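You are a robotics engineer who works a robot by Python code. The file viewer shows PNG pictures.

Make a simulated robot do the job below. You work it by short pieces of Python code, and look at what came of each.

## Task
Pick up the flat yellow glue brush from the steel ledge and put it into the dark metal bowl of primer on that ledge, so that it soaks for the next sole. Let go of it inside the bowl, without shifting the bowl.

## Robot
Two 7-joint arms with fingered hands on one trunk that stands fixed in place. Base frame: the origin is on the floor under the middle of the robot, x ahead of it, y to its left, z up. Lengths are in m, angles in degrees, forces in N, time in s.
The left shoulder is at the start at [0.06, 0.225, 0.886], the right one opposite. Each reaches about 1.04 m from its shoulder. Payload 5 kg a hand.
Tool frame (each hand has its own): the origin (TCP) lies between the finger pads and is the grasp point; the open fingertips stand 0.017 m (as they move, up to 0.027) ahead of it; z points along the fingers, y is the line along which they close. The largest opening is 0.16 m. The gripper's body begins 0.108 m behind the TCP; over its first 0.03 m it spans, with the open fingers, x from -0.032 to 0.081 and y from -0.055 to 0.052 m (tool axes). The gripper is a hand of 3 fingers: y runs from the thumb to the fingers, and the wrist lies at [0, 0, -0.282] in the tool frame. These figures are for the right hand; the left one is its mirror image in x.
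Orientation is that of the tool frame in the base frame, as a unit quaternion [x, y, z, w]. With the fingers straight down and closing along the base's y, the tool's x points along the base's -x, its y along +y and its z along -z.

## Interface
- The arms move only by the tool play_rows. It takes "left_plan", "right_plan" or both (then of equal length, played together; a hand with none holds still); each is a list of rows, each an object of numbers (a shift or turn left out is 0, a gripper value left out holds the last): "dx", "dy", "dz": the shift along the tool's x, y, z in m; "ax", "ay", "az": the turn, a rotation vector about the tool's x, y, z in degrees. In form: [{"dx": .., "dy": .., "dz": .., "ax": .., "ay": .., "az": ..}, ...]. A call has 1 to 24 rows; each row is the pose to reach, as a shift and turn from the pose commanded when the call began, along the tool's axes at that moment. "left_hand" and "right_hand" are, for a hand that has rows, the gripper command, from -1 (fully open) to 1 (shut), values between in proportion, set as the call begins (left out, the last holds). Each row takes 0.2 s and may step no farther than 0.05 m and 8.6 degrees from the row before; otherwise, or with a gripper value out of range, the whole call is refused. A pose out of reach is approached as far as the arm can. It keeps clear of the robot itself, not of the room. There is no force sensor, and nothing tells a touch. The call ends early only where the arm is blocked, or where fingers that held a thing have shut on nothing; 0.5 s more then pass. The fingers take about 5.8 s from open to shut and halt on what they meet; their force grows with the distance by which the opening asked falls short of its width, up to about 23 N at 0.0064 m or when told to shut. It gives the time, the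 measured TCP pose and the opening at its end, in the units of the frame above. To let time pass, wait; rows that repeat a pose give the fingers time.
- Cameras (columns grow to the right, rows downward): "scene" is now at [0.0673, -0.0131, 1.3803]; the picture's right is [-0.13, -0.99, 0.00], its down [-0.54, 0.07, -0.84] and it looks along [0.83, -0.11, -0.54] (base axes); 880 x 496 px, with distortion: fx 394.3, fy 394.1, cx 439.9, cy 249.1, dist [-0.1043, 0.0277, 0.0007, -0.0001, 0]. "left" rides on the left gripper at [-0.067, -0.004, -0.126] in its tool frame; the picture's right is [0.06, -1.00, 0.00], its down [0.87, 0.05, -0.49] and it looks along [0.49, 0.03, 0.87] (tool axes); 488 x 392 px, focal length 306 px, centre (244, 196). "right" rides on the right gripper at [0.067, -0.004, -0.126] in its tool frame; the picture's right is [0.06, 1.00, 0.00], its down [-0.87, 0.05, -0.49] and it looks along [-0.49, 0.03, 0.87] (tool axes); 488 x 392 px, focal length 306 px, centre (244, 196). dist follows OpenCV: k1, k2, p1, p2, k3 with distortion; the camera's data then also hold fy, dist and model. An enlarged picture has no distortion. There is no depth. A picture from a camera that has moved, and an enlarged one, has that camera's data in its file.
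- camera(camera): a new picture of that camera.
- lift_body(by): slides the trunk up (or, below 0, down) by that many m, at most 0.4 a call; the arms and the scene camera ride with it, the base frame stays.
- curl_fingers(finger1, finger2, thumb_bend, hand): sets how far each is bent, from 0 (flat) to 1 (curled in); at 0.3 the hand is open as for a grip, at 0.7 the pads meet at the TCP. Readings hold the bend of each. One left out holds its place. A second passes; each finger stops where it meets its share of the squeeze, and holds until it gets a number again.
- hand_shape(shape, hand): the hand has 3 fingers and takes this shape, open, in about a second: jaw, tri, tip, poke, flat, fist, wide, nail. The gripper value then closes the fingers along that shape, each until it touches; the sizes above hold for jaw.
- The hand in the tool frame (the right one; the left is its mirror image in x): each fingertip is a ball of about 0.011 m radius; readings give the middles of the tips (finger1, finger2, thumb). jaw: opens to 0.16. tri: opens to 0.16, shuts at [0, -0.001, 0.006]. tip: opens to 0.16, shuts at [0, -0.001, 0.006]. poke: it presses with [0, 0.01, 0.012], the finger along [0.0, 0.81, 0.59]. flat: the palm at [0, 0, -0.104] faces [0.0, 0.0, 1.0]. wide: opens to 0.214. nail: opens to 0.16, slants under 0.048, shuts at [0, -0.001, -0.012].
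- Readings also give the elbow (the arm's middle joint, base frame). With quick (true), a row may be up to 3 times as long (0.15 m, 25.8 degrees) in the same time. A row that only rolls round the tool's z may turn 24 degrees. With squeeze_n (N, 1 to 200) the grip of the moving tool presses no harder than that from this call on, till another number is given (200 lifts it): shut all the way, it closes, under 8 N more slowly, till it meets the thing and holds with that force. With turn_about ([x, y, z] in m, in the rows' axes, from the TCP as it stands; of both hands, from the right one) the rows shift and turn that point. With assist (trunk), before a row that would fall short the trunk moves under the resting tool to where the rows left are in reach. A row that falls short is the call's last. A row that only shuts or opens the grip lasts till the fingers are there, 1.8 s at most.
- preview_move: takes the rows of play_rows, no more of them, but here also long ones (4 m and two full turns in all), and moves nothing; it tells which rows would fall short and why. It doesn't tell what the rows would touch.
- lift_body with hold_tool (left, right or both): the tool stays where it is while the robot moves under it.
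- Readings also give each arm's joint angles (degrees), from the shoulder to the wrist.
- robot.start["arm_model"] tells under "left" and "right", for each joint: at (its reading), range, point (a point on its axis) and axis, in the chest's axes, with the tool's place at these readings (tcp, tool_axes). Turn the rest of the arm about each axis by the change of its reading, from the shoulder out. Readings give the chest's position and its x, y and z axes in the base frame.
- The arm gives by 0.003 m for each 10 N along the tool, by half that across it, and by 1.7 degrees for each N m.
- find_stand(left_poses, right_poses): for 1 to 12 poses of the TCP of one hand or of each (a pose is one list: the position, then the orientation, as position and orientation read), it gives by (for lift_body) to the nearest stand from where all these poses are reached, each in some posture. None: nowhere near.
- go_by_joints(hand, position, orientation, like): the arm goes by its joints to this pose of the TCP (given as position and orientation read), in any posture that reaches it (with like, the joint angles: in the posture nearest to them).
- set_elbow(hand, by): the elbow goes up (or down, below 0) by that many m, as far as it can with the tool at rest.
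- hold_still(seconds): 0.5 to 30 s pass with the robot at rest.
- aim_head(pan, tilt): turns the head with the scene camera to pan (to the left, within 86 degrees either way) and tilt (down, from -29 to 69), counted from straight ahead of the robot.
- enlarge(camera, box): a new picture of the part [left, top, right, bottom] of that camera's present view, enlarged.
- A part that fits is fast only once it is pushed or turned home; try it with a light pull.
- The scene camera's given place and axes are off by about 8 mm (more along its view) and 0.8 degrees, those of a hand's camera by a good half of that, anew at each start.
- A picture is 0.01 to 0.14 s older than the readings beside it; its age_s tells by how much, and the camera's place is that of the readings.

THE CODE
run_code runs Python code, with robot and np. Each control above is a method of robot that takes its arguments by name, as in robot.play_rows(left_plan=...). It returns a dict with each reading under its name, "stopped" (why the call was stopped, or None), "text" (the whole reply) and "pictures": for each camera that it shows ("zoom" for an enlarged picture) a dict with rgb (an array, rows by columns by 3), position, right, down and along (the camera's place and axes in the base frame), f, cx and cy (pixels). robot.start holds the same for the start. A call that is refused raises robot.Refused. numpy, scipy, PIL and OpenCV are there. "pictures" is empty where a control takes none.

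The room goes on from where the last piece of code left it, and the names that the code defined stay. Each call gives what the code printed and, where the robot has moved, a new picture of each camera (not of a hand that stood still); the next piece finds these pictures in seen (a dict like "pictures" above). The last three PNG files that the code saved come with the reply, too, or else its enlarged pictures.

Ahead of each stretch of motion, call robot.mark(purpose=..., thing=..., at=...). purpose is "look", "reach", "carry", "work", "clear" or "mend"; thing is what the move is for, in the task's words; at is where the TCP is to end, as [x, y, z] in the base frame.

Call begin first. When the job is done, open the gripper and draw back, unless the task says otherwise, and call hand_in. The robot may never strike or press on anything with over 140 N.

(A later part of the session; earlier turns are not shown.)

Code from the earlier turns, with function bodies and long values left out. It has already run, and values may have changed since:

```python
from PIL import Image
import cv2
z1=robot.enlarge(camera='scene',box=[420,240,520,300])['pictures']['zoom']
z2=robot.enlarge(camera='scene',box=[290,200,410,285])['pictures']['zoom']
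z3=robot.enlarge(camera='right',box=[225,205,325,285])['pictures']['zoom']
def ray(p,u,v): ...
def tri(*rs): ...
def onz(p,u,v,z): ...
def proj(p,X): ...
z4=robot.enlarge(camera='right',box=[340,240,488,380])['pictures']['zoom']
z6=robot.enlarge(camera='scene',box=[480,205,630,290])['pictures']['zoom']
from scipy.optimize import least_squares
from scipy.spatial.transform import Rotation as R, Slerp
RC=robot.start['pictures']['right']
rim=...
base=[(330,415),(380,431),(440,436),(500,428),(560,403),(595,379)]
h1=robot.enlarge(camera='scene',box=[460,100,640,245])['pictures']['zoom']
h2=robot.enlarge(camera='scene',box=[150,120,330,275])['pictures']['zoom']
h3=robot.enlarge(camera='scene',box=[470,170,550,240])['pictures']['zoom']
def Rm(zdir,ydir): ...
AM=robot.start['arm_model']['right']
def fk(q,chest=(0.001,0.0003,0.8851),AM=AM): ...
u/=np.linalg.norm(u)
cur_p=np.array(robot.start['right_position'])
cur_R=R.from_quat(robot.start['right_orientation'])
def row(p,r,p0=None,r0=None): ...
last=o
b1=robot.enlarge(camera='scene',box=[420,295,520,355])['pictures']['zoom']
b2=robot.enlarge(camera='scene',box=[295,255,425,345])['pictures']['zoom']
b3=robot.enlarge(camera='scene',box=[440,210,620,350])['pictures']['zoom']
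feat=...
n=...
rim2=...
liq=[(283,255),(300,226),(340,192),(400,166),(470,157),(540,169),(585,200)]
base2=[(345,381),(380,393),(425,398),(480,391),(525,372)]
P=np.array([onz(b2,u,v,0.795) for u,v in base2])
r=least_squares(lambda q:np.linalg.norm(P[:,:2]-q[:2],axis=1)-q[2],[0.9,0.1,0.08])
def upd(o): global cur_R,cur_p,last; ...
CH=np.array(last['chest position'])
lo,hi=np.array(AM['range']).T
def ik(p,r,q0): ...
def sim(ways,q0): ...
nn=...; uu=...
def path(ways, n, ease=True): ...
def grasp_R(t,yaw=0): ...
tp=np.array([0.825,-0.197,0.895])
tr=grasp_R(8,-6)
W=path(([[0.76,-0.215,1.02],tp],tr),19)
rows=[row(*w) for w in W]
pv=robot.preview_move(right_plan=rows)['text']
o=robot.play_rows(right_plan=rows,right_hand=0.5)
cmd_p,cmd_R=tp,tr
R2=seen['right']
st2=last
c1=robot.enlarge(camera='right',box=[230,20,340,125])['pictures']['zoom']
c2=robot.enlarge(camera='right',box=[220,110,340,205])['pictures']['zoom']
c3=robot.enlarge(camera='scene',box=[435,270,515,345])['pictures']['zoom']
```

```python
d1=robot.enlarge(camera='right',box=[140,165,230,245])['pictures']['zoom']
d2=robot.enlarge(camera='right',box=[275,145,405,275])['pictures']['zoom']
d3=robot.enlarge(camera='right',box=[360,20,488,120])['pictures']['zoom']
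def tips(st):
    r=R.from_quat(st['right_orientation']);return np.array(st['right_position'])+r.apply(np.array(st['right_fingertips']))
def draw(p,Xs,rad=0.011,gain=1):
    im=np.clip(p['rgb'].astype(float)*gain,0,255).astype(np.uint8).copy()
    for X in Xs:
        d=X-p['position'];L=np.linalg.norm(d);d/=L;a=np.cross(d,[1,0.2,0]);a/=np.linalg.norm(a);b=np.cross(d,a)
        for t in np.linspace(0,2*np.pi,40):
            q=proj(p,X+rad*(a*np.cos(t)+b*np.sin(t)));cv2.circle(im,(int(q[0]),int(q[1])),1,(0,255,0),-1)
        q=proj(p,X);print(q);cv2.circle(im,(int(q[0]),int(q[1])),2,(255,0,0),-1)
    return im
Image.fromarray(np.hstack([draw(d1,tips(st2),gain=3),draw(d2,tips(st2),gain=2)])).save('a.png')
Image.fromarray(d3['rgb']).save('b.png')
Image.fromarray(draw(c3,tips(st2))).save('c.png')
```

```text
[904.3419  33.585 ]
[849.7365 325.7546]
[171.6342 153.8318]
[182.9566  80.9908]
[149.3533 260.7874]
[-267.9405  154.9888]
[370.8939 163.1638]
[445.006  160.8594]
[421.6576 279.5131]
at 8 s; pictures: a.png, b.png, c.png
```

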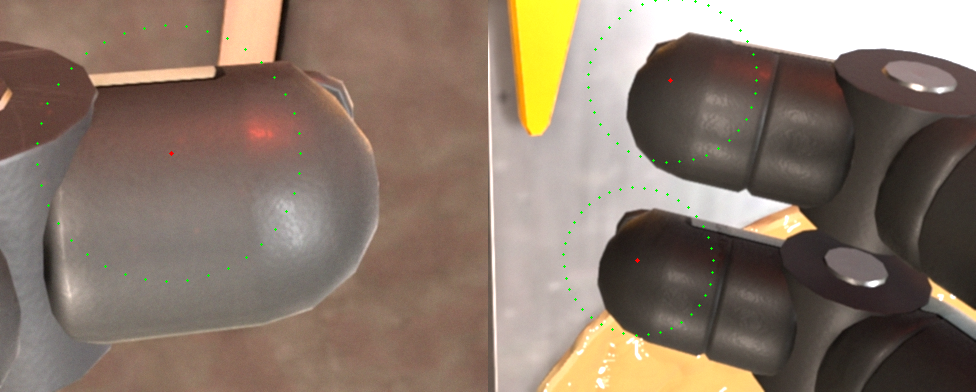

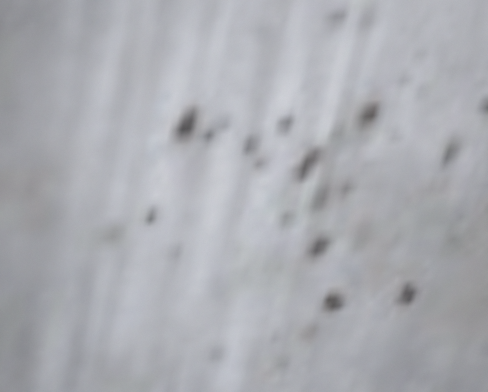

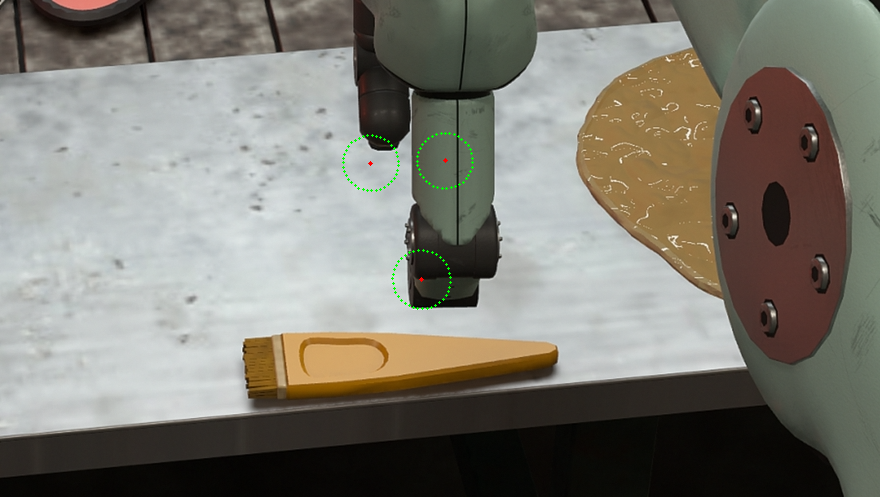

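```python
st0=robot.start
st1=dict(right_position=[0.6093,-0.2601,1.0628],right_orientation=[0,1,0,0],right_fingertips=[[0.0154,0.0906,0.0071],[-0.015,0.09,0.0067],[0.0004,-0.0926,0.006]])
Lt=np.array(st0['left_position'])+R.from_quat(st0['left_orientation']).apply(np.array(st0['left_fingertips']))
def corr(p,e):
    A=np.c_[p['right'],p['down'],p['along']];B=A@R.from_rotvec(e[3:]).as_matrix()
    q=dict(p);q['position']=p['position']+A@e[:3];q['right'],q['down'],q['along']=B.T;return q
def isS(p): return p['position'][0]<0.2
known=[(d1,tips(st2)[2],(250,192)),(d2,tips(st2)[0],(214,108)),(d2,tips(st2)[1],(177,277)),
 (c3,tips(st2)[0],(384,120)),(b1,tips(st1)[0],(580,170)),(h3,tips(st0)[0],(335,403)),(z6,tips(st0)[2],(677,62)),(z2,Lt[2],(160,245)),(h2,Lt[1],(252,437)),(b3,tips(st1)[2],(594,322))]
feat={'farF':[(z1,291,226),(z3,374,237),(b1,285,210),(c1,315,137),(c3,283,334)],
'nearF':[(z1,299,285),(z3,391,167),(b1,291,274),(c1,170,136),(c3,288,385)],
'tip':[(z1,671,241),(z3,55,171),(b1,623,227),(c2,225,327),(c3,556,347)],
'rec':[(z1,439,252),(z3,259,197),(b1,416,238),(c1,231,352),(c3,389,356)]}
def BA():
    names=list(feat);X0=np.array([tri(*[ray(*l) for l in feat[n]])[0] for n in names])
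    def res(x):
        eS,eR=x[:6],x[6:12];X=x[12:].reshape(-1,3);r=[eS[:3]/[.005,.005,.009],eS[3:]/np.radians(.5),eR[:3]/[.003,.003,.005],eR[3:]/np.radians(.3)]
        for p,P,uv in known:
            q=corr(p,eS if isS(p) else eR);L=np.linalg.norm(P-p['position']);r.append((proj(q,P)-uv)/p['f']*L/(0.0012 if isS(p) else 0.0006))
        for n,P in zip(names,X):
            for p,u,v in feat[n]:
                q=corr(p,eS if isS(p) else eR);L=np.linalg.norm(P-p['position']);r.append((proj(q,P)-(u,v))/p['f']*L/(0.0004+0.001*L))
        return np.concatenate(r)
    s=least_squares(res,np.r_[np.zeros(12),X0.ravel()]);C=np.sqrt(np.diag(np.linalg.inv(s.jac.T@s.jac)))
    print('rms',np.sqrt(np.mean(s.fun**2)),'eS',s.x[:3],np.degrees(s.x[3:6]),'eR',s.x[6:9],np.degrees(s.x[9:12]))
    print(s.fun.round(1))
    for i,n in enumerate(names): print(n,s.x[12+3*i:15+3*i],C[12+3*i:15+3*i])
    return s.x[:6],s.x[6:12],dict(zip(names,s.x[12:].reshape(-1,3)))
eS,eR,PT=BA()
def cc(p): return corr(p,eS if isS(p) else eR)
def rect(p,z,x0=0.8,x1=1.1,y0=-0.4,y1=0.0,res=0.0008):
    xs=np.arange(x1,x0,-res);ys=np.arange(y1,y0,-res);Y,X=np.meshgrid(ys,xs);q=cc(p)
    D=np.stack([X,Y,np.full_like(X,z)],-1)-q['position'];a=D@q['right']/(D@q['along']);b=D@q['down']/(D@q['along'])
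    if 'dist' in q:
        r2=a*a+b*b;k=1+q['dist'][0]*r2+q['dist'][1]*r2*r2;a,b=a*k,b*k
    return cv2.remap(p['rgb'],(q['cx']+q['f']*a).astype('f4'),(q['cy']+q['f']*b).astype('f4'),cv2.INTER_LINEAR)
zl=PT['rec'][2]-0.009
Image.fromarray(np.hstack([rect(RC,zl),rect(R2,zl),rect(c3,zl)])).save('a.png')
```

```text
rms 0.5937547283158862 eS [0.0009 0.0097 0.0004] [-0.4699 -0.3349 -0.2808] eR [-0.0045 -0.0027 -0.0059] [ 0.2819 -0.4623  0.0687]
[ 0.2  1.9  0.  -0.9 -0.7 -0.6 -1.5 -0.9 -1.2  0.9 -1.5  0.2  0.1 -0.1
 -0.3 -0.1  0.4  0.3 -0.5 -0.5 -1.   0.4 -1.  -0.8  0.4 -0.1  1.   0.3
  0.   0.6  0.9  0.5  0.5 -0.2 -0.2  0.3 -0.3  0.3 -0.1 -0.1 -0.2  0.2
  0.6  0.2  0.1  0.7  0.1  0.3 -0.1 -0.2  0.1  0.4 -0.   0.1 -0.1  0.2
 -0.2  0.2 -0.   0.2 -0.3  0.3  0.1 -0.8 -0.3 -1.4 -0.3 -0.6  0.2 -0.1
 -0.3 -0.5]
farF [ 0.8873 -0.1511  0.7696] [0.0013 0.0007 0.0022]
nearF [ 0.8567 -0.1492  0.7686] [0.001  0.0007 0.0019]
tip [ 0.8651 -0.2682  0.7687] [0.0009 0.0008 0.0017]
rec [ 0.8703 -0.195   0.7688] [0.001  0.0007 0.0019]
at 8 s; pictures: a.png
```

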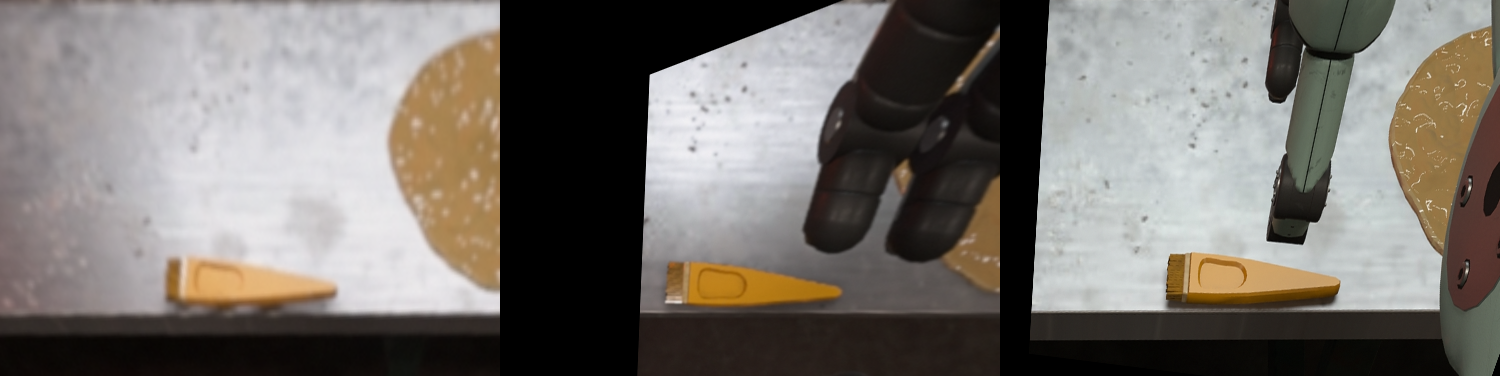

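```python
for n,(u,v) in dict(a=(258,208),b=(270,179),c=(222,202),d=(247,179),e=(321,107),f=(318,148),g=(327,166),h=(264,115),i=(190,299)).items():
    X=onz(cc(c3),u,v,0.76);print(n,X,proj(cc(d3),X).round(),proj(cc(z1),X).round(),proj(cc(z3),X).round(),proj(cc(b1),X).round())
e1=robot.enlarge(camera='scene',box=[440,310,500,342])['pictures']['zoom']
e2=robot.enlarge(camera='scene',box=[310,260,405,335])['pictures']['zoom']
e3=robot.enlarge(camera='right',box=[240,80,320,145])['pictures']['zoom']
```

```text
a [ 0.983  -0.1542  0.76  ] [193. 127.] [259.  85.] [327. 408.] [254.  54.]
b [ 1.0031 -0.1629  0.76  ] [268. 163.] [276.  52.] [299. 443.] [269.  18.]
c [ 0.9894 -0.1379  0.76  ] [238.  42.] [210.  78.] [365. 421.] [209.  47.]
d [ 1.0045 -0.152   0.76  ] [286. 110.] [244.  52.] [325. 447.] [240.  18.]
e [ 1.0545 -0.196   0.76  ] [428. 296.] [345. -30.] [206. 526.] [332. -71.]
f [ 1.0232 -0.1894  0.76  ] [317. 278.] [341.  17.] [229. 475.] [328. -20.]
g [ 1.0093 -0.1915  0.76  ] [261. 291.] [354.  37.] [227. 451.] [339.   2.]
h [ 1.0517 -0.167   0.76  ] [458. 169.] [267. -21.] [275. 524.] [261. -61.]
i [ 0.9251 -0.1149  0.76  ] [-35. -71.] [166. 190.] [449. 303.] [169. 167.]
at 8 s; pictures: 092_zoom.png, 093_zoom.png, 094_zoom.png
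```

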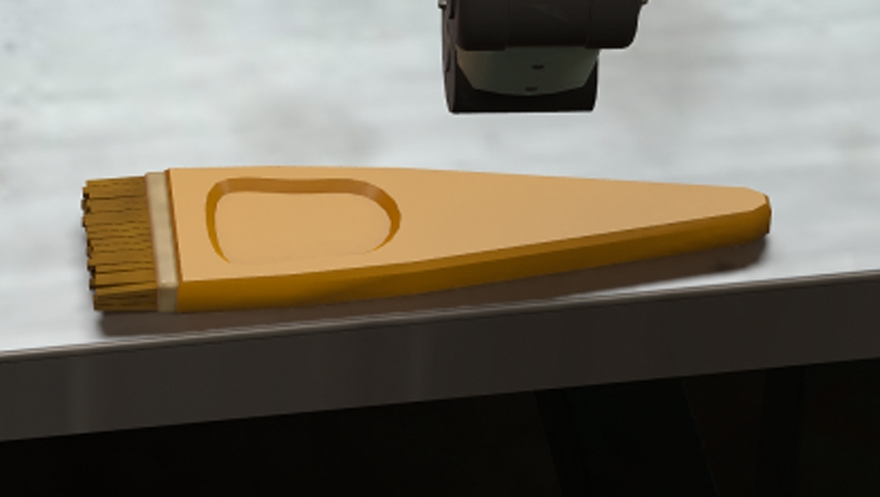

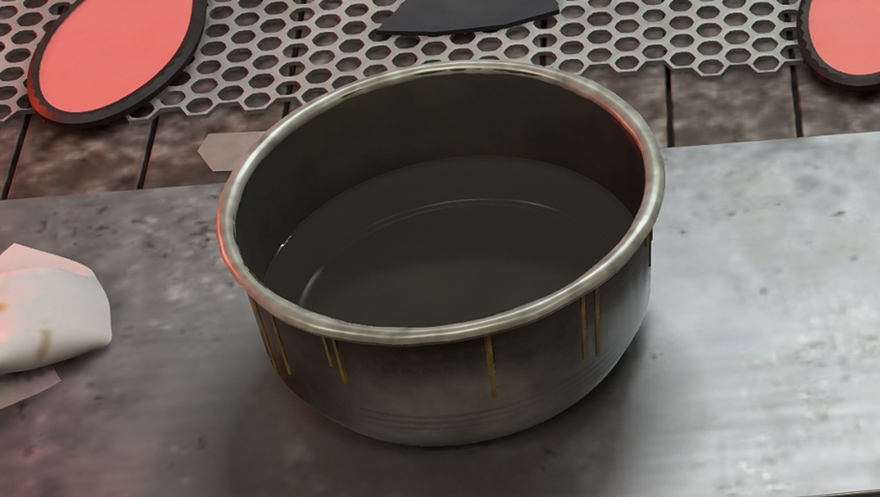

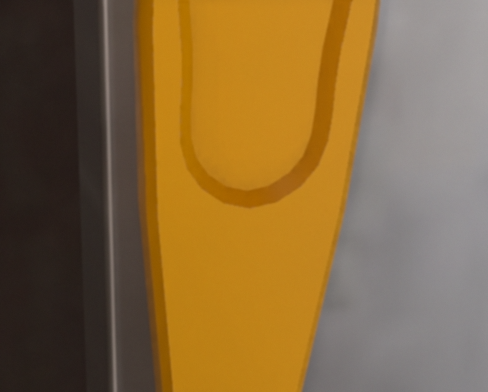

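```python
feat.update({'sa':[(c3,258,208),(d3,187,124),(z1,255,87),(b1,251,54)],'sf':[(c3,318,148),(d3,318,246)],'se':[(c3,321,107),(d3,407,293)],
 'si':[(c3,190,299),(z1,166,191),(z3,446,300),(b1,170,168)]})
del feat['sf'],feat['se']
eS,eR,PT=BA()
# ledge height by correlation of rectified views
def g(im):
    a=cv2.cvtColor(im,cv2.COLOR_RGB2GRAY).astype('f4');return cv2.GaussianBlur(a,(0,0),1.5)-cv2.GaussianBlur(a,(0,0),8)
for z in np.arange(0.748,0.770,0.002):
    kw=dict(x0=0.96,x1=1.05,y0=-0.21,y1=-0.135,res=0.0005)
    A,B=g(rect(d3,z,**kw)),g(rect(c3,z,**kw))
    kw=dict(x0=0.895,x1=0.96,y0=-0.27,y1=-0.105,res=0.0005)
    C,D=g(rect(z3,z,**kw)),g(rect(z1,z,**kw))
    print(round(z,3),np.corrcoef(A.ravel(),B.ravel())[0,1].round(2),np.corrcoef(C.ravel(),D.ravel())[0,1].round(2),
      'edge x:',[onz(cc(p),u,v,z)[0].round(4) for p,u,v in[(e3,106,20),(e3,113,380),(c2,160,380),(z3,0,123),(z3,487,146),(e1,0,357),(e1,879,273),(z1,0,347)]])
for p,u,v in [(c1,170,136),(c1,315,137),(e3,153,5),(e3,373,5),(e3,157,205),(e3,342,205),(e3,173,388),(e3,297,388),(c2,203,200),(c2,262,200),(c2,211,310),(c2,240,310)]:
    print('top',onz(cc(p),u,v,0.7688))
for p,u,v in [(c1,168,45),(c1,323,47),(c1,163,136),(c1,319,137),(e3,137,5),(e3,381,5),(e3,141,205),(e3,347,205),(e3,158,388),(e3,302,388),(c2,191,200),(c2,267,200)]:
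    print('mid',onz(cc(p),u,v,0.764))
for z in (0.757,0.759,0.761): print('bottom edge',z,onz(cc(e1),180,312,z),onz(cc(e1),400,296,z),onz(cc(e1),600,262,z))
print(onz(cc(e1),180,281,.7688),onz(cc(e1),400,264,.7688))
```

```text
rms 0.5527399814378136 eS [0.0008 0.0093 0.0004] [-0.4981 -0.3334 -0.2854] eR [-0.0046 -0.0027 -0.0062] [ 0.2826 -0.4511  0.0943]
[ 0.2  1.9  0.  -1.  -0.7 -0.6 -1.5 -0.9 -1.2  0.9 -1.5  0.3  0.2  0.
 -0.4 -0.   0.3  0.3 -0.5 -0.6 -1.   0.4 -1.  -0.8  0.5 -0.1  1.   0.4
  0.   0.6  0.9  0.5  0.4 -0.2 -0.3  0.2 -0.4  0.2 -0.1 -0.1 -0.3  0.1
  0.5  0.1  0.1  0.5 -0.   0.2 -0.1 -0.1  0.   0.3 -0.   0.  -0.2  0.2
 -0.2  0.1 -0.   0.1 -0.3  0.2  0.1 -0.8 -0.4 -1.5 -0.3 -0.6  0.2 -0.1
 -0.4 -0.6 -0.4  0.2  0.1 -0.1  0.5 -0.4  0.2  0.3  0.2  0.3  0.1  0.3
  0.2  0.5  0.1  0.1]
farF [ 0.8875 -0.1511  0.7693] [0.0012 0.0007 0.0021]
nearF [ 0.8568 -0.1491  0.7684] [0.001  0.0007 0.0019]
tip [ 0.8652 -0.2682  0.7685] [0.0009 0.0008 0.0017]
rec [ 0.8704 -0.195   0.7685] [0.001  0.0007 0.0019]
sa [ 0.9811 -0.1533  0.7609] [0.0031 0.0009 0.0037]
si [ 0.9259 -0.1154  0.7582] [0.0029 0.0009 0.003 ]
0.748 -0.11 -0.02 edge x: [np.float64(0.8534), np.float64(0.8531), np.float64(0.8525), np.float64(0.86), np.float64(0.8596), np.float64(0.8614), np.float64(0.8625), np.float64(0.8638)]
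0.75 -0.12 -0.05 edge x: [np.float64(0.8531), np.float64(0.8527), np.float64(0.8522), np.float64(0.8586), np.float64(0.8582), np.float64(0.8595), np.float64(0.8605), np.float64(0.8612)]
0.752 -0.12 -0.08 edge x: [np.float64(0.8527), np.float64(0.8524), np.float64(0.8519), np.float64(0.8571), np.float64(0.8567), np.float64(0.8575), np.float64(0.8586), np.float64(0.8586)]
0.754 -0.08 -0.06 edge x: [np.float64(0.8524), np.float64(0.852), np.float64(0.8515), np.float64(0.8557), np.float64(0.8553), np.float64(0.8555), np.float64(0.8566), np.float64(0.8561)]
0.756 0.03 0.03 edge x: [np.float64(0.852), np.float64(0.8517), np.float64(0.8512), np.float64(0.8543), np.float64(0.8539), np.float64(0.8536), np.float64(0.8547), np.float64(0.8535)]
0.758 0.19 0.1 edge x: [np.float64(0.8517), np.float64(0.8514), np.float64(0.8509), np.float64(0.8528), np.float64(0.8524), np.float64(0.8516), np.float64(0.8527), np.float64(0.8509)]
0.76 0.35 0.08 edge x: [np.float64(0.8514), np.float64(0.851), np.float64(0.8505), np.float64(0.8514), np.float64(0.851), np.float64(0.8496), np.float64(0.8507), np.float64(0.8484)]
0.762 0.44 0.05 edge x: [np.float64(0.851), np.float64(0.8507), np.float64(0.8502), np.float64(0.85), np.float64(0.8496), np.float64(0.8477), np.float64(0.8488), np.float64(0.8458)]
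0.764 0.48 -0.03 edge x: [np.float64(0.8507), np.float64(0.8504), np.float64(0.8499), np.float64(0.8485), np.float64(0.8481), np.float64(0.8457), np.float64(0.8468), np.float64(0.8432)]
0.766 0.46 -0.03 edge x: [np.float64(0.8503), np.float64(0.85), np.float64(0.8495), np.float64(0.8471), np.float64(0.8467), np.float64(0.8438), np.float64(0.8448), np.float64(0.8407)]
0.768 0.35 -0.01 edge x: [np.float64(0.85), np.float64(0.8497), np.float64(0.8492), np.float64(0.8457), np.float64(0.8453), np.float64(0.8418), np.float64(0.8429), np.float64(0.8381)]
0.77 0.24 0.02 edge x: [np.float64(0.8496), np.float64(0.8493), np.float64(0.8489), np.float64(0.8442), np.float64(0.8438), np.float64(0.8398), np.float64(0.8409), np.float64(0.8355)]
top [ 0.8567 -0.1491  0.7688]
top [ 0.8877 -0.1512  0.7688]
top [ 0.8562 -0.167   0.7688]
top [ 0.8864 -0.1691  0.7688]
top [ 0.8564 -0.1936  0.7688]
top [ 0.8832 -0.1959  0.7688]
top [ 0.8585 -0.2209  0.7688]
top [ 0.8773 -0.2227  0.7688]
top [ 0.8599 -0.2347  0.7688]
top [ 0.8735 -0.2361  0.7688]
top [ 0.8617 -0.2629  0.7688]
top [ 0.8687 -0.2638  0.7688]
mid [ 0.8575 -0.1327  0.764 ]
mid [ 0.89   -0.1347  0.764 ]
mid [ 0.8561 -0.1495  0.764 ]
mid [ 0.8901 -0.1518  0.764 ]
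mid [ 0.855  -0.1677  0.764 ]
mid [ 0.8891 -0.1701  0.764 ]
mid [ 0.8551 -0.1948  0.764 ]
mid [ 0.8853 -0.1973  0.764 ]
mid [ 0.8572 -0.2225  0.764 ]
mid [ 0.8794 -0.2247  0.764 ]
mid [ 0.8582 -0.2365  0.764 ]
mid [ 0.876  -0.2384  0.764 ]
bottom edge 0.757 [ 0.8603 -0.1495  0.757 ] [ 0.8593 -0.1936  0.757 ] [ 0.8636 -0.235   0.757 ]
bottom edge 0.759 [ 0.8583 -0.1492  0.759 ] [ 0.8573 -0.1931  0.759 ] [ 0.8616 -0.2345  0.759 ]
bottom edge 0.761 [ 0.8564 -0.1489  0.761 ] [ 0.8553 -0.1927  0.761 ] [ 0.8596 -0.2339  0.761 ]
[ 0.857  -0.1488  0.7688] [ 0.8562 -0.1925  0.7688]
at 8 s; pictures: none, as the robot has not moved
```

```python
def circ(p,pts,z):
    P=np.array([onz(cc(p),u,v,z) for u,v in pts]);r=least_squares(lambda q:np.linalg.norm(P[:,:2]-q[:2],axis=1)-q[2],[0.99,0.1,0.08]);return r.x
rimo=[(218,220),(230,178),(280,121),(360,79),(470,61),(560,71),(630,106),(665,175),(650,230),(600,286),(520,328),(410,347),(320,335),(248,293)]
rimi=[(236,222),(250,178),(300,124),(370,90),(470,74),(560,85),(615,117),(646,175),(632,225),(590,270),(515,310),(410,327),(325,316),(262,282)]
liq=[(268,268),(285,240),(330,200),(400,168),(480,156),(560,166),(620,200)]
bot=[(303,300),(320,266),(370,222),(430,203),(480,199),(540,206)]
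base3=[(340,427),(385,441),(435,447),(490,440),(545,419),(590,390)]
for z in (0.82,0.83,0.84,0.85): print('rim',z,circ(e2,rimo,z),circ(e2,rimi,z),circ(z2,rim,z),[np.linalg.norm(onz(cc(z4),u,v,z)[:2]-circ(e2,rimo,z)[:2]).round(4) for u,v in [(223,270),(262,192),(292,171),(262,324)]])
for z in (0.78,0.79,0.80): print('liq',z,circ(e2,liq,z))
for z in (0.762,0.77): print('bot',z,circ(e2,bot,z))
print('base',circ(e2,base3,0.76),circ(z2,base,0.76))
```

```text
rim 0.82 [1.0014 0.1157 0.1016] [1.0018 0.1161 0.0916] [1.0114 0.1177 0.1032] [np.float64(0.0858), np.float64(0.0887), np.float64(0.0904), np.float64(0.0947)]
rim 0.83 [0.9887 0.114  0.1003] [0.9892 0.1144 0.0904] [0.9943 0.1153 0.1014] [np.float64(0.0916), np.float64(0.0938), np.float64(0.0941), np.float64(0.096)]
rim 0.84 [0.9761 0.1123 0.0989] [0.9765 0.1126 0.0891] [0.9771 0.113  0.0995] [np.float64(0.0975), np.float64(0.0991), np.float64(0.0982), np.float64(0.0979)]
rim 0.85 [0.9635 0.1105 0.0975] [0.9639 0.1109 0.0879] [0.9599 0.1106 0.0976] [np.float64(0.1035), np.float64(0.1045), np.float64(0.1027), np.float64(0.1004)]
liq 0.78 [0.9915 0.1143 0.0877]
liq 0.79 [0.9796 0.1126 0.0866]
liq 0.8 [0.9677 0.111  0.0854]
bot 0.762 [0.9996 0.1174 0.0698]
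bot 0.77 [0.9903 0.1161 0.0691]
base [0.9777 0.1139 0.0776] [0.9762 0.1133 0.0761]
at 8 s; pictures: none, as the robot has not moved
```

```python
def intool(p,u,v,st,x):
    o,d=ray(cc(p),u,v);r=R.from_quat(st['right_orientation']).inv();o=r.apply(o-np.array(st['right_position']));d=r.apply(d)
    return o+d*(x-o[0])/d[0]
print('open f1: tip',intool(h3,335,403,st0,.015),'dip',intool(h3,371,328,st0,.028),'pip',intool(h3,455,164,st0,.029),'base',intool(h1,385,205,st0,.015))
print(' nail top/bottom',intool(h3,286,392,st0,.015),intool(h3,295,447,st0,.015))
print(' knuckle radius',np.linalg.norm(intool(h3,507,164,st0,.028)-intool(h3,455,164,st0,.028)),np.linalg.norm(intool(h3,419,328,st0,.028)-intool(h3,371,328,st0,.028)))
print('open th: dip',intool(h1,600,366,st0,.014),'pip',intool(h1,587,299,st0,.017),'base',intool(h1,525,200,st0,0))
print('nail f1 dip',intool(R2,402,171,st2,.028),'f2 dip',intool(R2,383,234,st2,-.002),'th dip',intool(R2,124,184,st2,.014),'th pip',intool(R2,24,229,st2,.017))
for x in (0,0.003,0.005): print('thumb nail',intool(d1,352,95,st2,x),intool(d1,335,75,st2,x),' f1 nail',intool(d2,165,45,st2,.015+x))
n1=robot.enlarge(camera='right',box=[180,168,225,210])['pictures']['zoom']
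n2=robot.enlarge(camera='right',box=[295,145,345,190])['pictures']['zoom']
n3=robot.enlarge(camera='scene',box=[285,220,325,258])['pictures']['zoom']
n4=robot.enlarge(camera='scene',box=[455,275,480,298])['pictures']['zoom']
gm=lambda a:(255*(a/255.)**0.5).astype('u1')
Image.fromarray(gm(np.hstack([n1['rgb'],n2['rgb']]))).save('a.png');Image.fromarray(gm(n3['rgb'])).save('b.png');Image.fromarray(gm(n4['rgb'])).save('c.png')
```

```text
open f1: tip [0.015  0.0894 0.0081] dip [ 0.028   0.0866 -0.0181] pip [ 0.029   0.072  -0.0572] base [ 0.015   0.0361 -0.1067]
 nail top/bottom [0.015  0.1011 0.0044] [0.015  0.0979 0.0192]
 knuckle radius 0.011511726794442059 0.010945724425478158
open th: dip [ 0.014  -0.0862 -0.0189] pip [ 0.017  -0.0691 -0.0568] base [ 0.     -0.037  -0.1005]
nail f1 dip [ 0.028   0.0497 -0.0281] f2 dip [-0.002   0.0523 -0.0252] th dip [ 0.014  -0.0535 -0.0233] th pip [ 0.017  -0.0687 -0.059 ]
thumb nail [ 0.     -0.0246  0.0072] [ 0.     -0.0269  0.0116]  f1 nail [0.015  0.0273 0.0104]
thumb nail [ 0.003  -0.024   0.0014] [ 0.003  -0.0262  0.0056]  f1 nail [0.018  0.0253 0.0029]
thumb nail [ 0.005  -0.0236 -0.0024] [ 0.005  -0.0257  0.0016]  f1 nail [ 0.02    0.024  -0.0021]
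at 8 s; pictures: a.png, b.png, c.png
```

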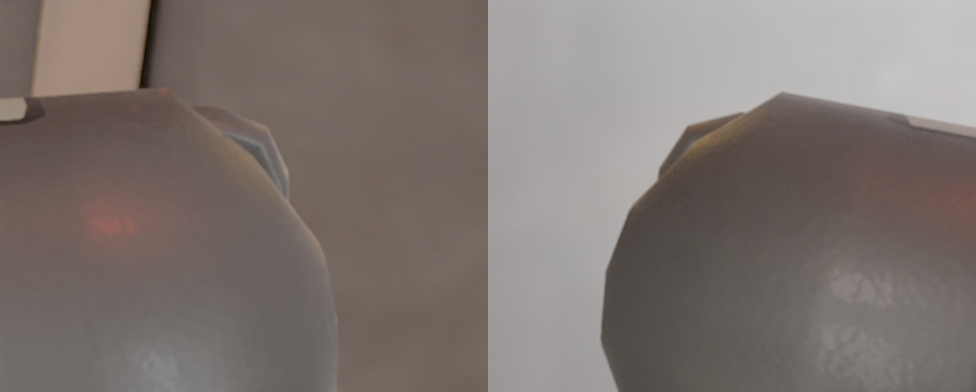

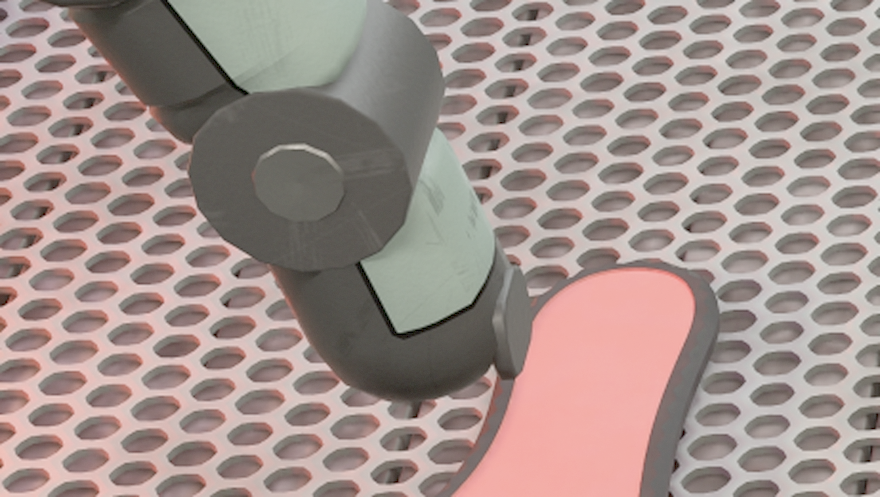

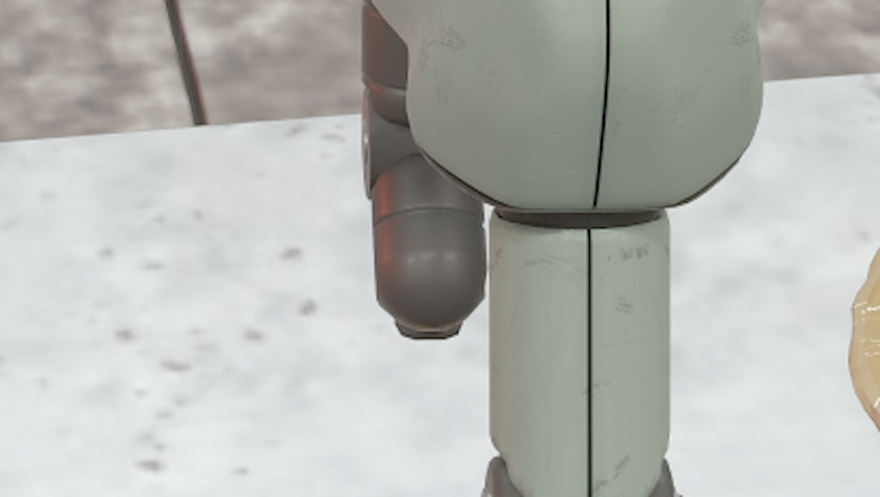

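```python
from scipy.optimize import minimize
BC=np.array([0.9765,0.1125]);SH=np.array([0.0585,-0.2236,1.0757])
prof=np.array([[0,0.7615],[0.070,0.7615],[0.082,0.770],[0.0875,0.785],[0.091,0.838]])
def dbowl(P):
    q=np.c_[np.linalg.norm(P[:,:2]-BC,axis=1),P[:,2]];d=np.linalg.norm(q-[0.094,0.839],axis=1)-0.005
    for a,b in zip(prof[:-1],prof[1:]):
        t=np.clip((q-a)@(b-a)/((b-a)@(b-a)),0,1);d=np.minimum(d,np.linalg.norm(q-a-t[:,None]*(b-a),axis=1)-0.0015)
    return d
def handS(op):
    Sx=[]
    def chain(L):
        L=np.array(L)
        for a,b in zip(L[:-1],L[1:]):
            for t in np.linspace(0,1,5): Sx.append(a+(b-a)*t)
    for x in (0.015,-0.015):
        chain([[x,0.016+op,0.0,0.004],[x,0.021+op,-0.0123,0.011],[x,0.042+op,-0.027,0.015],[x,0.061+op*.8,-0.058,0.016],[x,0.036,-0.107,0.015]])
    chain([[0,-0.0145-op,-0.001,0.004],[0,-0.0225-op,-0.013,0.012],[0,-0.045-op,-0.024,0.016],[0,-0.062-op*.8,-0.058,0.019],[0,-0.037,-0.10,0.017]])
    for x in(-.015,.015): chain([[x,-0.04,-0.125,0.022],[x,0.04,-0.125,0.022]])
    chain([[0.03,-0.004,-0.14,0.012],[0.069,-0.004,-0.133,0.02]])
    return np.array(Sx)
def brushS(g,skew=8):
    Sx=[]
    for s,w in [(0.002,.014),(0.02,.0135),(0.04,.013),(0.06,.011),(0.09,.007),(0.11,.004),(0.131,0)]:
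        for k in(-1,1): Sx.append([g-s,k*w,0])
    P=(R.from_euler('x',18,degrees=True)).apply(Sx)+[0,0,-0.010]
    return np.c_[P,np.full(len(P),0.0045)]
HS=np.vstack([handS(0),handS(0.008)])
def solve(g,roll0,reach=0.752,ch=0.007,cb=0.004,fixroll=False):
    BS=brushS(g);com=np.array([g-0.058,0,-0.010])
    r0=Rm(uu*np.sin(np.radians(52))+[0,0,-np.cos(np.radians(52))],nn)*R.from_euler('z',roll0,degrees=True)
    def pose(x): return x[:3]/10,r0*R.from_rotvec(x[3:]*[1,1,0 if fixroll else 1])
    def con(x):
        p,r=pose(x);Bw=p+r.apply(BS[:,:3])
        return 10*np.r_[reach-np.linalg.norm(p+r.apply([0,0,-.282])-SH),dbowl(p+r.apply(HS[:,:3]))-HS[:,3]-ch,dbowl(Bw)-BS[:,3]-cb,0.083-np.linalg.norm(Bw[:8,:2]-BC,axis=1),Bw[:,2]-0.765]
    s=minimize(lambda x:10*(pose(x)[0]+pose(x)[1].apply(com))[2],np.r_[9.65,1.08,8.8,0,0,0],constraints={'type':'ineq','fun':con},bounds=[(8.9,10.3),(0.4,1.9),(8.0,9.2),(-.5,.5),(-.5,.5),(-.3,.3)],method='SLSQP',options=dict(maxiter=300))
    p,r=pose(s.x);return p,r,con(s.x).min()/10,p+r.apply(com),p+r.apply([g,0,-.01]),p+r.apply([g-.135,0,-.01])
for gd in (0.065,0.08,0.092,0.104):
    for roll in (-70,-45,-20,0,20,45,70):
        p,r,c,com,a,b=solve(gd,roll,fixroll=True);print(gd,roll,'ok' if c>-1e-4 else 'NO',p,'tilt',round(np.degrees(np.arccos(-r.apply([0,0,1])[2]))),'com',com,'bristle',a,'end',b)
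```

```text
0.065 -70 ok [0.9653 0.1068 0.8825] tilt 49 com [0.9594 0.097  0.887 ] bristle [0.9683 0.0423 0.8698] end [0.9477 0.1697 0.9097]
0.065 -45 ok [0.9704 0.0923 0.8743] tilt 51 com [0.9628 0.0829 0.8765] bristle [0.9559 0.0371 0.8416] end [0.9719 0.1438 0.9227]
0.065 -20 ok [0.9705 0.0868 0.8563] tilt 52 com [0.9612 0.0788 0.857 ] bristle [0.9389 0.05   0.8119] end [0.9909 0.1172 0.9168]
0.065 0 ok [0.9774 0.1066 0.8406] tilt 54 com [0.9661 0.1018 0.8408] bristle [0.9342 0.0903 0.7938] end [1.0086 0.1172 0.9031]
0.065 20 ok [0.9617 0.1254 0.8465] tilt 54 com [0.9495 0.1253 0.8469] bristle [0.9146 0.1333 0.8013] end [0.996  0.1147 0.9074]
0.065 45 ok [0.956  0.1251 0.8683] tilt 52 com [0.9443 0.128  0.8702] bristle [0.9115 0.1591 0.8338] end [0.9878 0.0867 0.9185]
0.065 70 ok [0.96   0.1191 0.882 ] tilt 50 com [0.9493 0.1233 0.8863] bristle [0.9226 0.1713 0.8677] end [0.9848 0.0595 0.9108]
0.08 -70 ok [0.963  0.1123 0.8835] tilt 51 com [0.961  0.0882 0.8821] bristle [0.9734 0.0353 0.8619] end [0.9447 0.1585 0.909 ]
0.08 -45 ok [0.9678 0.1047 0.8758] tilt 53 com [0.96   0.0834 0.8674] bristle [0.9567 0.0396 0.8295] end [0.9644 0.1415 0.9177]
0.08 -20 ok [0.9774 0.0921 0.8569] tilt 56 com [0.9631 0.0769 0.8446] bristle [0.9434 0.0494 0.7975] end [0.9893 0.1134 0.9071]
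0.08 0 ok [0.9971 0.1015 0.8401] tilt 64 com [0.9792 0.0963 0.8247] bristle [0.9554 0.0866 0.7727] end [1.0108 0.109  0.8937]
0.08 20 ok [0.9631 0.1245 0.847 ] tilt 55 com [0.9423 0.1269 0.8349] bristle [0.9091 0.1352 0.7881] end [0.9865 0.1159 0.897 ]
0.08 45 ok [0.961  0.1174 0.8699] tilt 55 com [0.9419 0.1292 0.8608] bristle [0.9131 0.1608 0.8217] end [0.9802 0.0872 0.9128]
0.08 70 ok [0.9632 0.1113 0.8832] tilt 52 com [0.9469 0.1289 0.8811] bristle [0.9245 0.1778 0.8592] end [0.9767 0.0641 0.9101]
0.092 -70 ok [0.9605 0.1171 0.8849] tilt 52 com [0.9629 0.0825 0.8777] bristle [0.978  0.0313 0.855 ] end [0.9429 0.1505 0.9078]
0.092 -45 ok [0.9662 0.1114 0.8776] tilt 56 com [0.9594 0.0815 0.8597] bristle [0.9586 0.0395 0.8198] end [0.9603 0.1373 0.9128]
0.092 -20 ok [0.9773 0.0976 0.8584] tilt 58 com [0.96   0.077  0.8353] bristle [0.9421 0.0507 0.7868] end [0.9838 0.112  0.8996]
0.092 0 ok [0.9774 0.1066 0.8406] tilt 54 com [0.9513 0.0964 0.8189] bristle [0.9193 0.0849 0.7719] end [0.9937 0.1118 0.8813]
0.092 20 ok [0.9648 0.1231 0.8479] tilt 57 com [0.9379 0.1276 0.8252] bristle [0.9065 0.1362 0.7772] end [0.9797 0.1163 0.8889]
0.092 45 ok [0.9644 0.1117 0.8717] tilt 57 com [0.9409 0.1305 0.853 ] bristle [0.9153 0.1624 0.8118] end [0.9749 0.0883 0.9077]
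0.092 70 ok [0.9606 0.0973 0.8847] tilt 53 com [0.9425 0.1264 0.8756] bristle [0.9252 0.1754 0.8499] end [0.9654 0.0613 0.9098]
0.104 -70 ok [0.9491 0.1234 0.8867] tilt 53 com [0.9582 0.0796 0.8718] bristle [0.977  0.0315 0.8455] end [0.9333 0.1436 0.9067]
0.104 -45 NO [0.9669 0.1082 0.8787] tilt 51 com [0.9511 0.068  0.8599] bristle [0.9406 0.0206 0.8283] end [0.9651 0.131  0.9019]
0.104 -20 NO [0.9693 0.108  0.8627] tilt 51 com [0.9411 0.0814 0.836 ] bristle [0.9149 0.0508 0.7942] end [0.9759 0.122  0.8913]
0.104 0 ok [0.9753 0.1137 0.8508] tilt 56 com [0.9434 0.1007 0.8187] bristle [0.9122 0.0896 0.7711] end [0.9849 0.1154 0.8819]
0.104 20 ok [0.977  0.1133 0.8506] tilt 58 com [0.9437 0.1192 0.8179] bristle [0.9122 0.128  0.7699] end [0.9854 0.1076 0.8816]
0.104 45 NO [0.9658 0.103  0.8728] tilt 49 com [0.9275 0.1237 0.8549] bristle [0.8882 0.153  0.8239] end [0.9797 0.0847 0.8959]
0.104 70 ok [0.9553 0.0867 0.8878] tilt 57 com [0.9383 0.1267 0.8696] bristle [0.9273 0.1752 0.8398] end [0.9528 0.0622 0.9092]
at 8 s; pictures: none, as the robot has not moved
```

```python
rg=grasp_R(18,-12)
pg=np.array([0.8913,-0.2283,0.7743])-rg.apply([0,0.0298,-0.0124])
print(pg,np.linalg.norm(pg+rg.apply([0,0,-.282])-SH))
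def play(W,hand=None,**kw):
    global cmd_p,cmd_R
    rows=[row(p,r,cmd_p,cmd_R) for p,r in W]
    pv=robot.preview_move(right_plan=rows)['text'];print(pv)
    assert pv.startswith('every')
    if hand is not None: kw['right_hand']=hand
    o=robot.play_rows(right_plan=rows,**kw);upd(o);cmd_p,cmd_R=np.array(W[-1][0]),W[-1][1]
    print('\n'.join(l for l in o['text'].split('\n') if not l.startswith(('left','chest a','head','trunk'))),'\nstopped:',o['stopped'])
    print('err',cur_p-cmd_p,(cmd_R.inv()*cur_R).as_rotvec(degrees=True));return o
# commanded pose = start pose moved by the earlier rows
cmd_p=tp+(np.array(st0['right_position'])-np.array(st1['right_position']));print(cmd_p,cur_p)
print(robot.preview_move(right_plan=[dict(dx=0)])['text'],tips(last))
cmd_p=cur_p.copy()
t1=pg+[0,0,0.022]
robot.mark(purpose='reach',thing='flat yellow glue brush',at=list(t1))
o=play(path(([t1+[0,0,0.045],t1],rg),8))
st3=last
f1=robot.enlarge(camera='right',box=[150,0,380,185])['pictures']['zoom']
f2=robot.enlarge(camera='right',box=[160,130,360,290])['pictures']['zoom']
f3=robot.enlarge(camera='scene',box=[435,295,515,350])['pictures']['zoom']
```

```text
[ 0.8673 -0.2232  0.7533] 0.7258509212103729
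[ 0.8267 -0.1976  0.8969] [ 0.8265 -0.1964  0.8962]
every row is in reach
right fingertips at the last pose, as now bent (base frame): [[0.856, -0.185, 0.912], [0.853, -0.215, 0.912], [0.793, -0.194, 0.905]] [[ 0.8555 -0.1844  0.9126]
 [ 0.8527 -0.2139  0.9128]
 [ 0.7937 -0.1927  0.9048]]
every row is in reach
right fingertips at the last pose, as now bent (base frame): [[0.895, -0.215, 0.796], [0.889, -0.244, 0.796], [0.834, -0.217, 0.778]]
clock: 10.4
right_position: [0.8674, -0.2221, 0.7742]
right_orientation: [0.767, 0.623, 0.097, 0.12]
right_width: 0.0395
right_shape: nail
right_bend: [0.65, 0.65, 0.5]
right_fingertips: [[0.015, 0.0296, -0.0123], [-0.0147, 0.03, -0.0124], [0.0002, -0.0314, -0.0132]]
right_joint angles: [-5.8, 71.8, -14.2, 46.5, -28.5, 53.6, 6.3]
right_elbow: [0.4569, -0.2278, 1.1703]
right joints allow a turn about the tool's z of: [200.0, -190.0]
chest position: [-0.0011, 0.001, 1.0757] 
stopped: None
err [ 0.0001  0.0011 -0.0011] [ 0.2494  0.0111 -0.1691]
at 10 s; pictures: scene, right, 102_zoom.png, 103_zoom.png, 104_zoom.png
```

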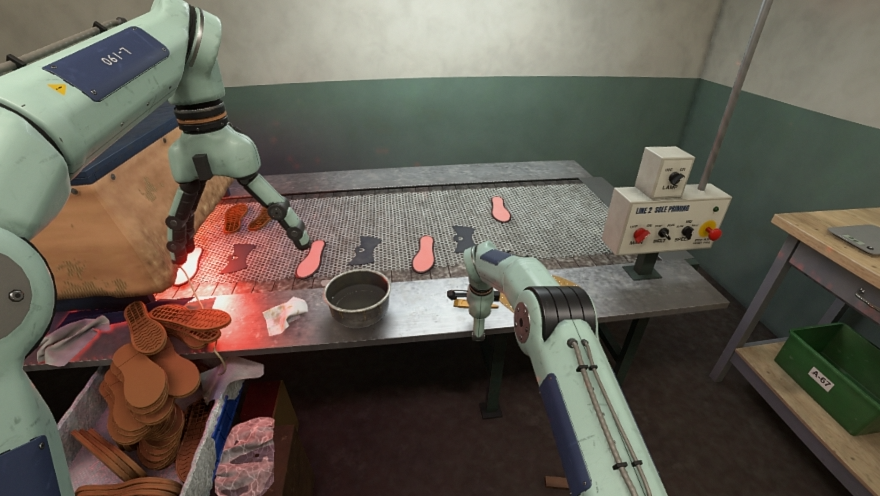

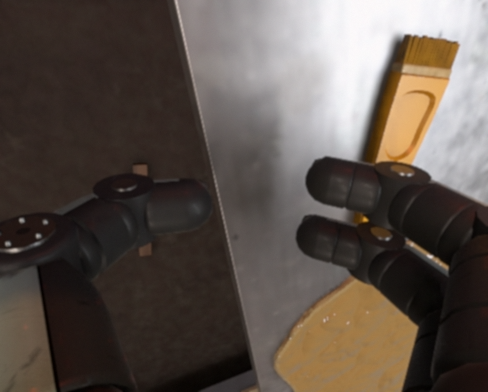

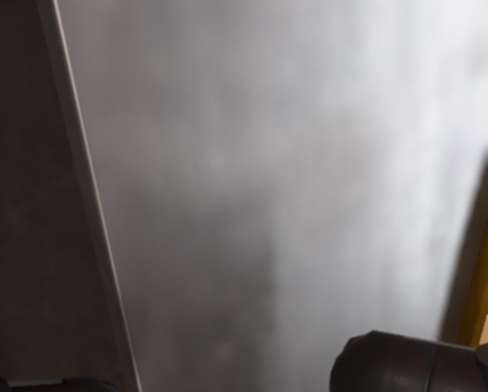

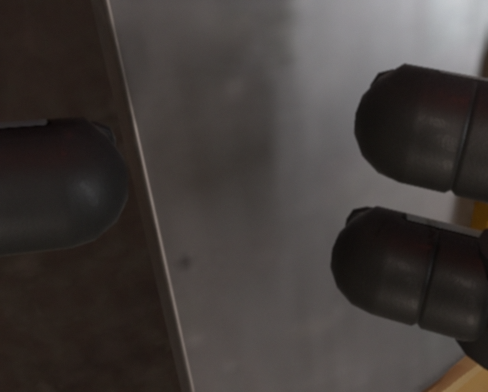

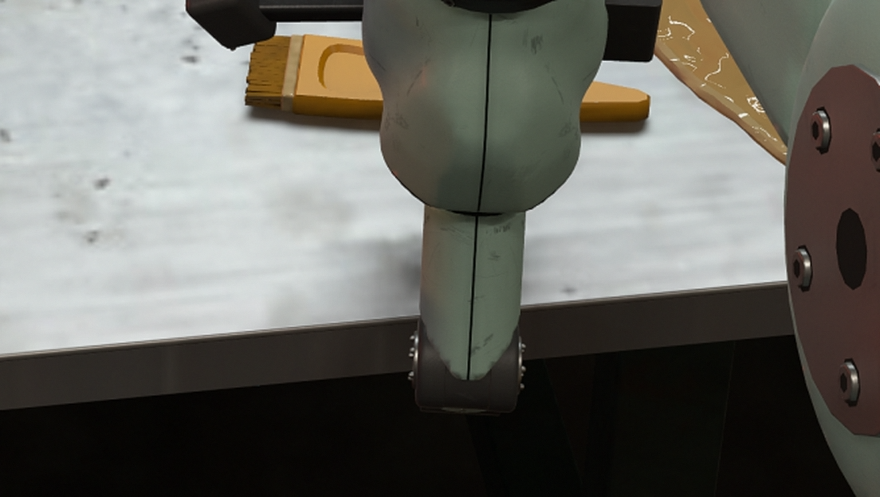

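```python
R3=seen['right'];S3=seen['scene']
g1=robot.enlarge(camera='right',box=[330,20,488,175])['pictures']['zoom']
g2=robot.enlarge(camera='right',box=[310,170,420,270])['pictures']['zoom']
g3=robot.enlarge(camera='scene',box=[300,250,540,360])['pictures']['zoom']
for n,a,b in [('nearF',(401,74),(294,95)),('farF',(449,80),(305,35))]:
    print(n,tri(ray(cc(R3),*a),ray(cc(f3),*b)),onz(cc(R3),*a,.7688),onz(cc(f3),*b,.7688))
print('tip',onz(cc(f3),649,97,.7688))
print('edge',[onz(cc(f1),u,v,.76) for u,v in[(56,5),(137,385)]],onz(cc(f2),189,385,.76))
print('speck',tri(ray(cc(f2),185,262),ray(cc(c2),181,277),ray(cc(f3),570,290)),tri(ray(cc(f2),185,262),ray(cc(c2),181,277)))
print('glue',[onz(cc(R3),u,v,.761) for u,v in[(350,279),(300,315),(275,360),(420,245)]])
```

```text
nearF (array([ 0.9459, -0.1831,  0.7718]), [np.float64(0.0005567163165681494), np.float64(0.0005567163165679184)]) [ 0.9481 -0.1835  0.7688] [ 0.9498 -0.1842  0.7688]
farF (array([ 0.9829, -0.1937,  0.7656]), [np.float64(0.0006061842253592661), np.float64(0.0006061842253592316)]) [ 0.9783 -0.1923  0.7688] [ 0.9801 -0.1931  0.7688]
tip [ 0.9338 -0.3036  0.7688]
edge [array([ 0.8513, -0.1408,  0.76  ]), array([ 0.8507, -0.2178,  0.76  ])] [ 0.8503 -0.2968  0.76  ]
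speck (array([ 0.8564, -0.2583,  0.759 ]), [np.float64(0.0008430210834122358), np.float64(0.00018245869378269764), np.float64(0.0006640951880583717)]) (array([ 0.8567, -0.2599,  0.7559]), [np.float64(0.00033546741186605823), np.float64(0.0003354674118658272)])
glue [array([ 0.9332, -0.3269,  0.761 ]), array([ 0.8917, -0.3466,  0.761 ]), array([ 0.8672, -0.3919,  0.761 ]), array([ 0.9931, -0.3175,  0.761 ])]
at 10 s; pictures: 106_zoom.png, 107_zoom.png, 108_zoom.png
```

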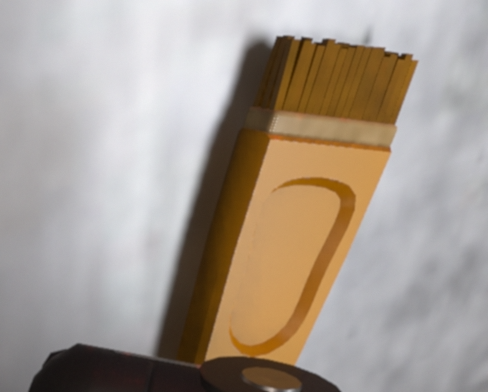

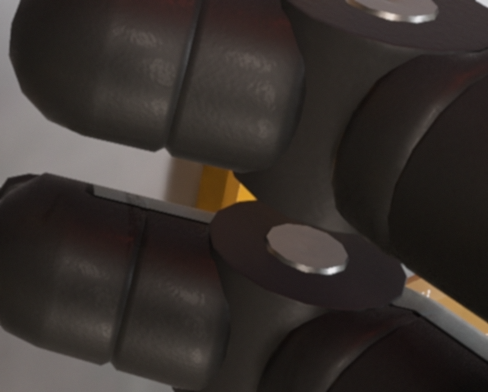

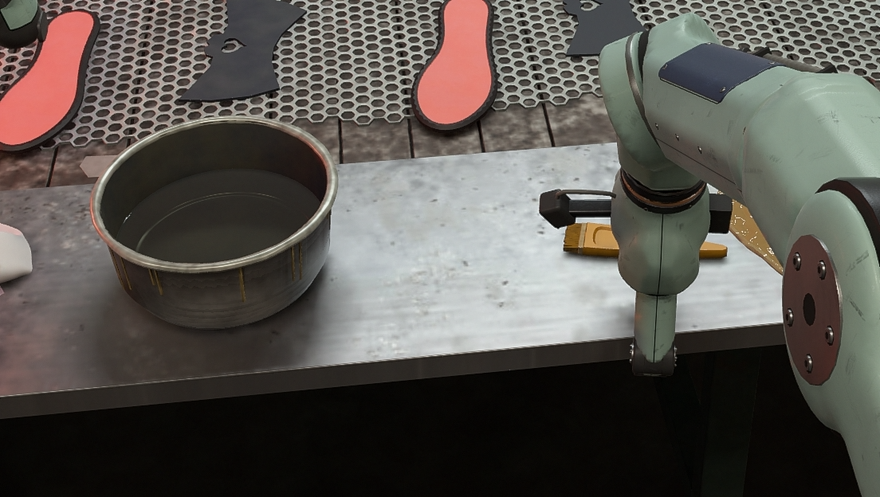

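```python
G=np.array([0.9446,-0.2576,0.774])
rg=grasp_R(27,-19)
pg=G-rg.apply([0,0.025,0.005]);print(pg,np.linalg.norm(pg+rg.apply([0,0,-.282])-SH))
t2=pg+[0,0,0.045]
robot.mark(purpose='reach',thing='flat yellow glue brush',at=list(t2))
o=play(path(([cur_p+[0.012,-0.005,0.035],t2],rg),7),squeeze_n=12)
o=robot.curl_fingers(finger1=0.45,finger2=0.45,thumb_bend=0.85,hand='right');upd(o);st4=o
print(o['right_bend'],o['right_fingertips'],o['right_width'],o['stopped']);print(tips(o))
```

```text
[ 0.9214 -0.2496  0.7671] 0.7442188710950697
every row is in reach
right fingertips at the last pose, as now bent (base frame): [[0.947, -0.243, 0.837], [0.937, -0.272, 0.837], [0.889, -0.239, 0.809]]
clock: 12.3
right_position: [0.9234, -0.2504, 0.8134]
right_orientation: [0.791, 0.565, 0.136, 0.191]
right_width: 0.0395
right_shape: nail
right_bend: [0.65, 0.65, 0.5]
right_fingertips: [[0.015, 0.0296, -0.0123], [-0.0147, 0.03, -0.0124], [0.0002, -0.0314, -0.0132]]
right_joint angles: [-6.3, 75.0, -18.8, 36.7, -29.2, 52.3, 14.6]
right_elbow: [0.4575, -0.2185, 1.1504]
right joints allow a turn about the tool's z of: [170.0, -190.0]
chest position: [-0.0013, 0.0009, 1.0757] 
stopped: None
err [ 0.002  -0.0008  0.0013] [-0.1226 -0.0046 -0.0764]
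[0.6, 0.6, 0.82] [[0.0152, 0.0359, -0.0056], [-0.0145, 0.0355, -0.006], [-0.0001, -0.0064, -0.0184]] 0.0316 None
[[ 0.9561 -0.2453  0.8347]
 [ 0.946  -0.2733  0.8349]
 [ 0.91   -0.2457  0.8269]]
at 13 s; pictures: scene, right
```

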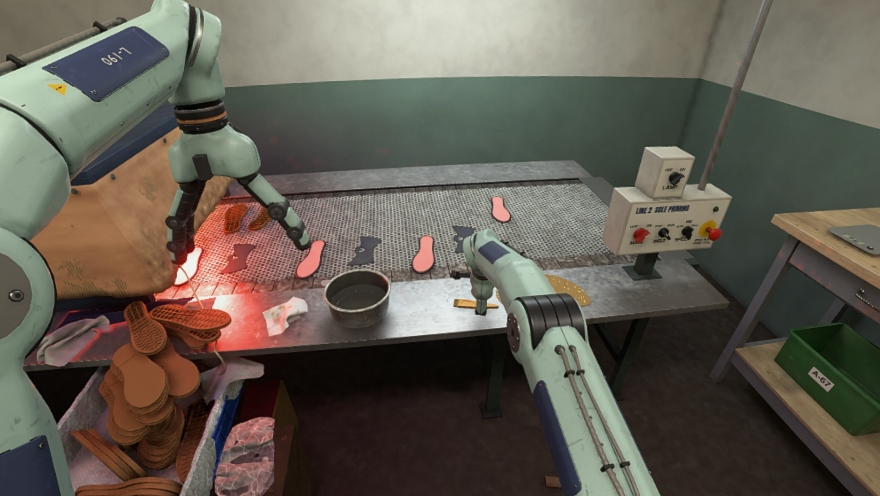

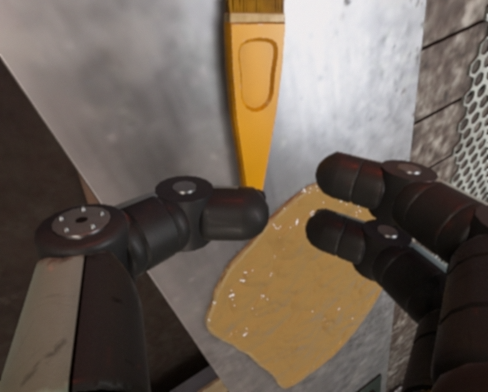

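```python
o=robot.camera(camera='right');print(o['text']);R4=o['pictures']['right']
print(robot.preview_move(right_plan=[dict(dx=0)])['text'])
k1=robot.enlarge(camera='right',box=[190,0,330,125])['pictures']['zoom']
k2=robot.enlarge(camera='right',box=[150,110,400,280])['pictures']['zoom']
k3=robot.enlarge(camera='scene',box=[445,285,510,322])['pictures']['zoom']
Image.fromarray(np.hstack([R4['rgb'],k1['rgb'],gm(k2['rgb'])])).save('a.png');Image.fromarray(k3['rgb']).save('b.png')
```

```text
taken
every row is in reach
right fingertips at the last pose, as now bent (base frame): [[0.954, -0.246, 0.834], [0.944, -0.274, 0.834], [0.909, -0.246, 0.826]]
at 13 s; pictures: scene, a.png, b.png
```

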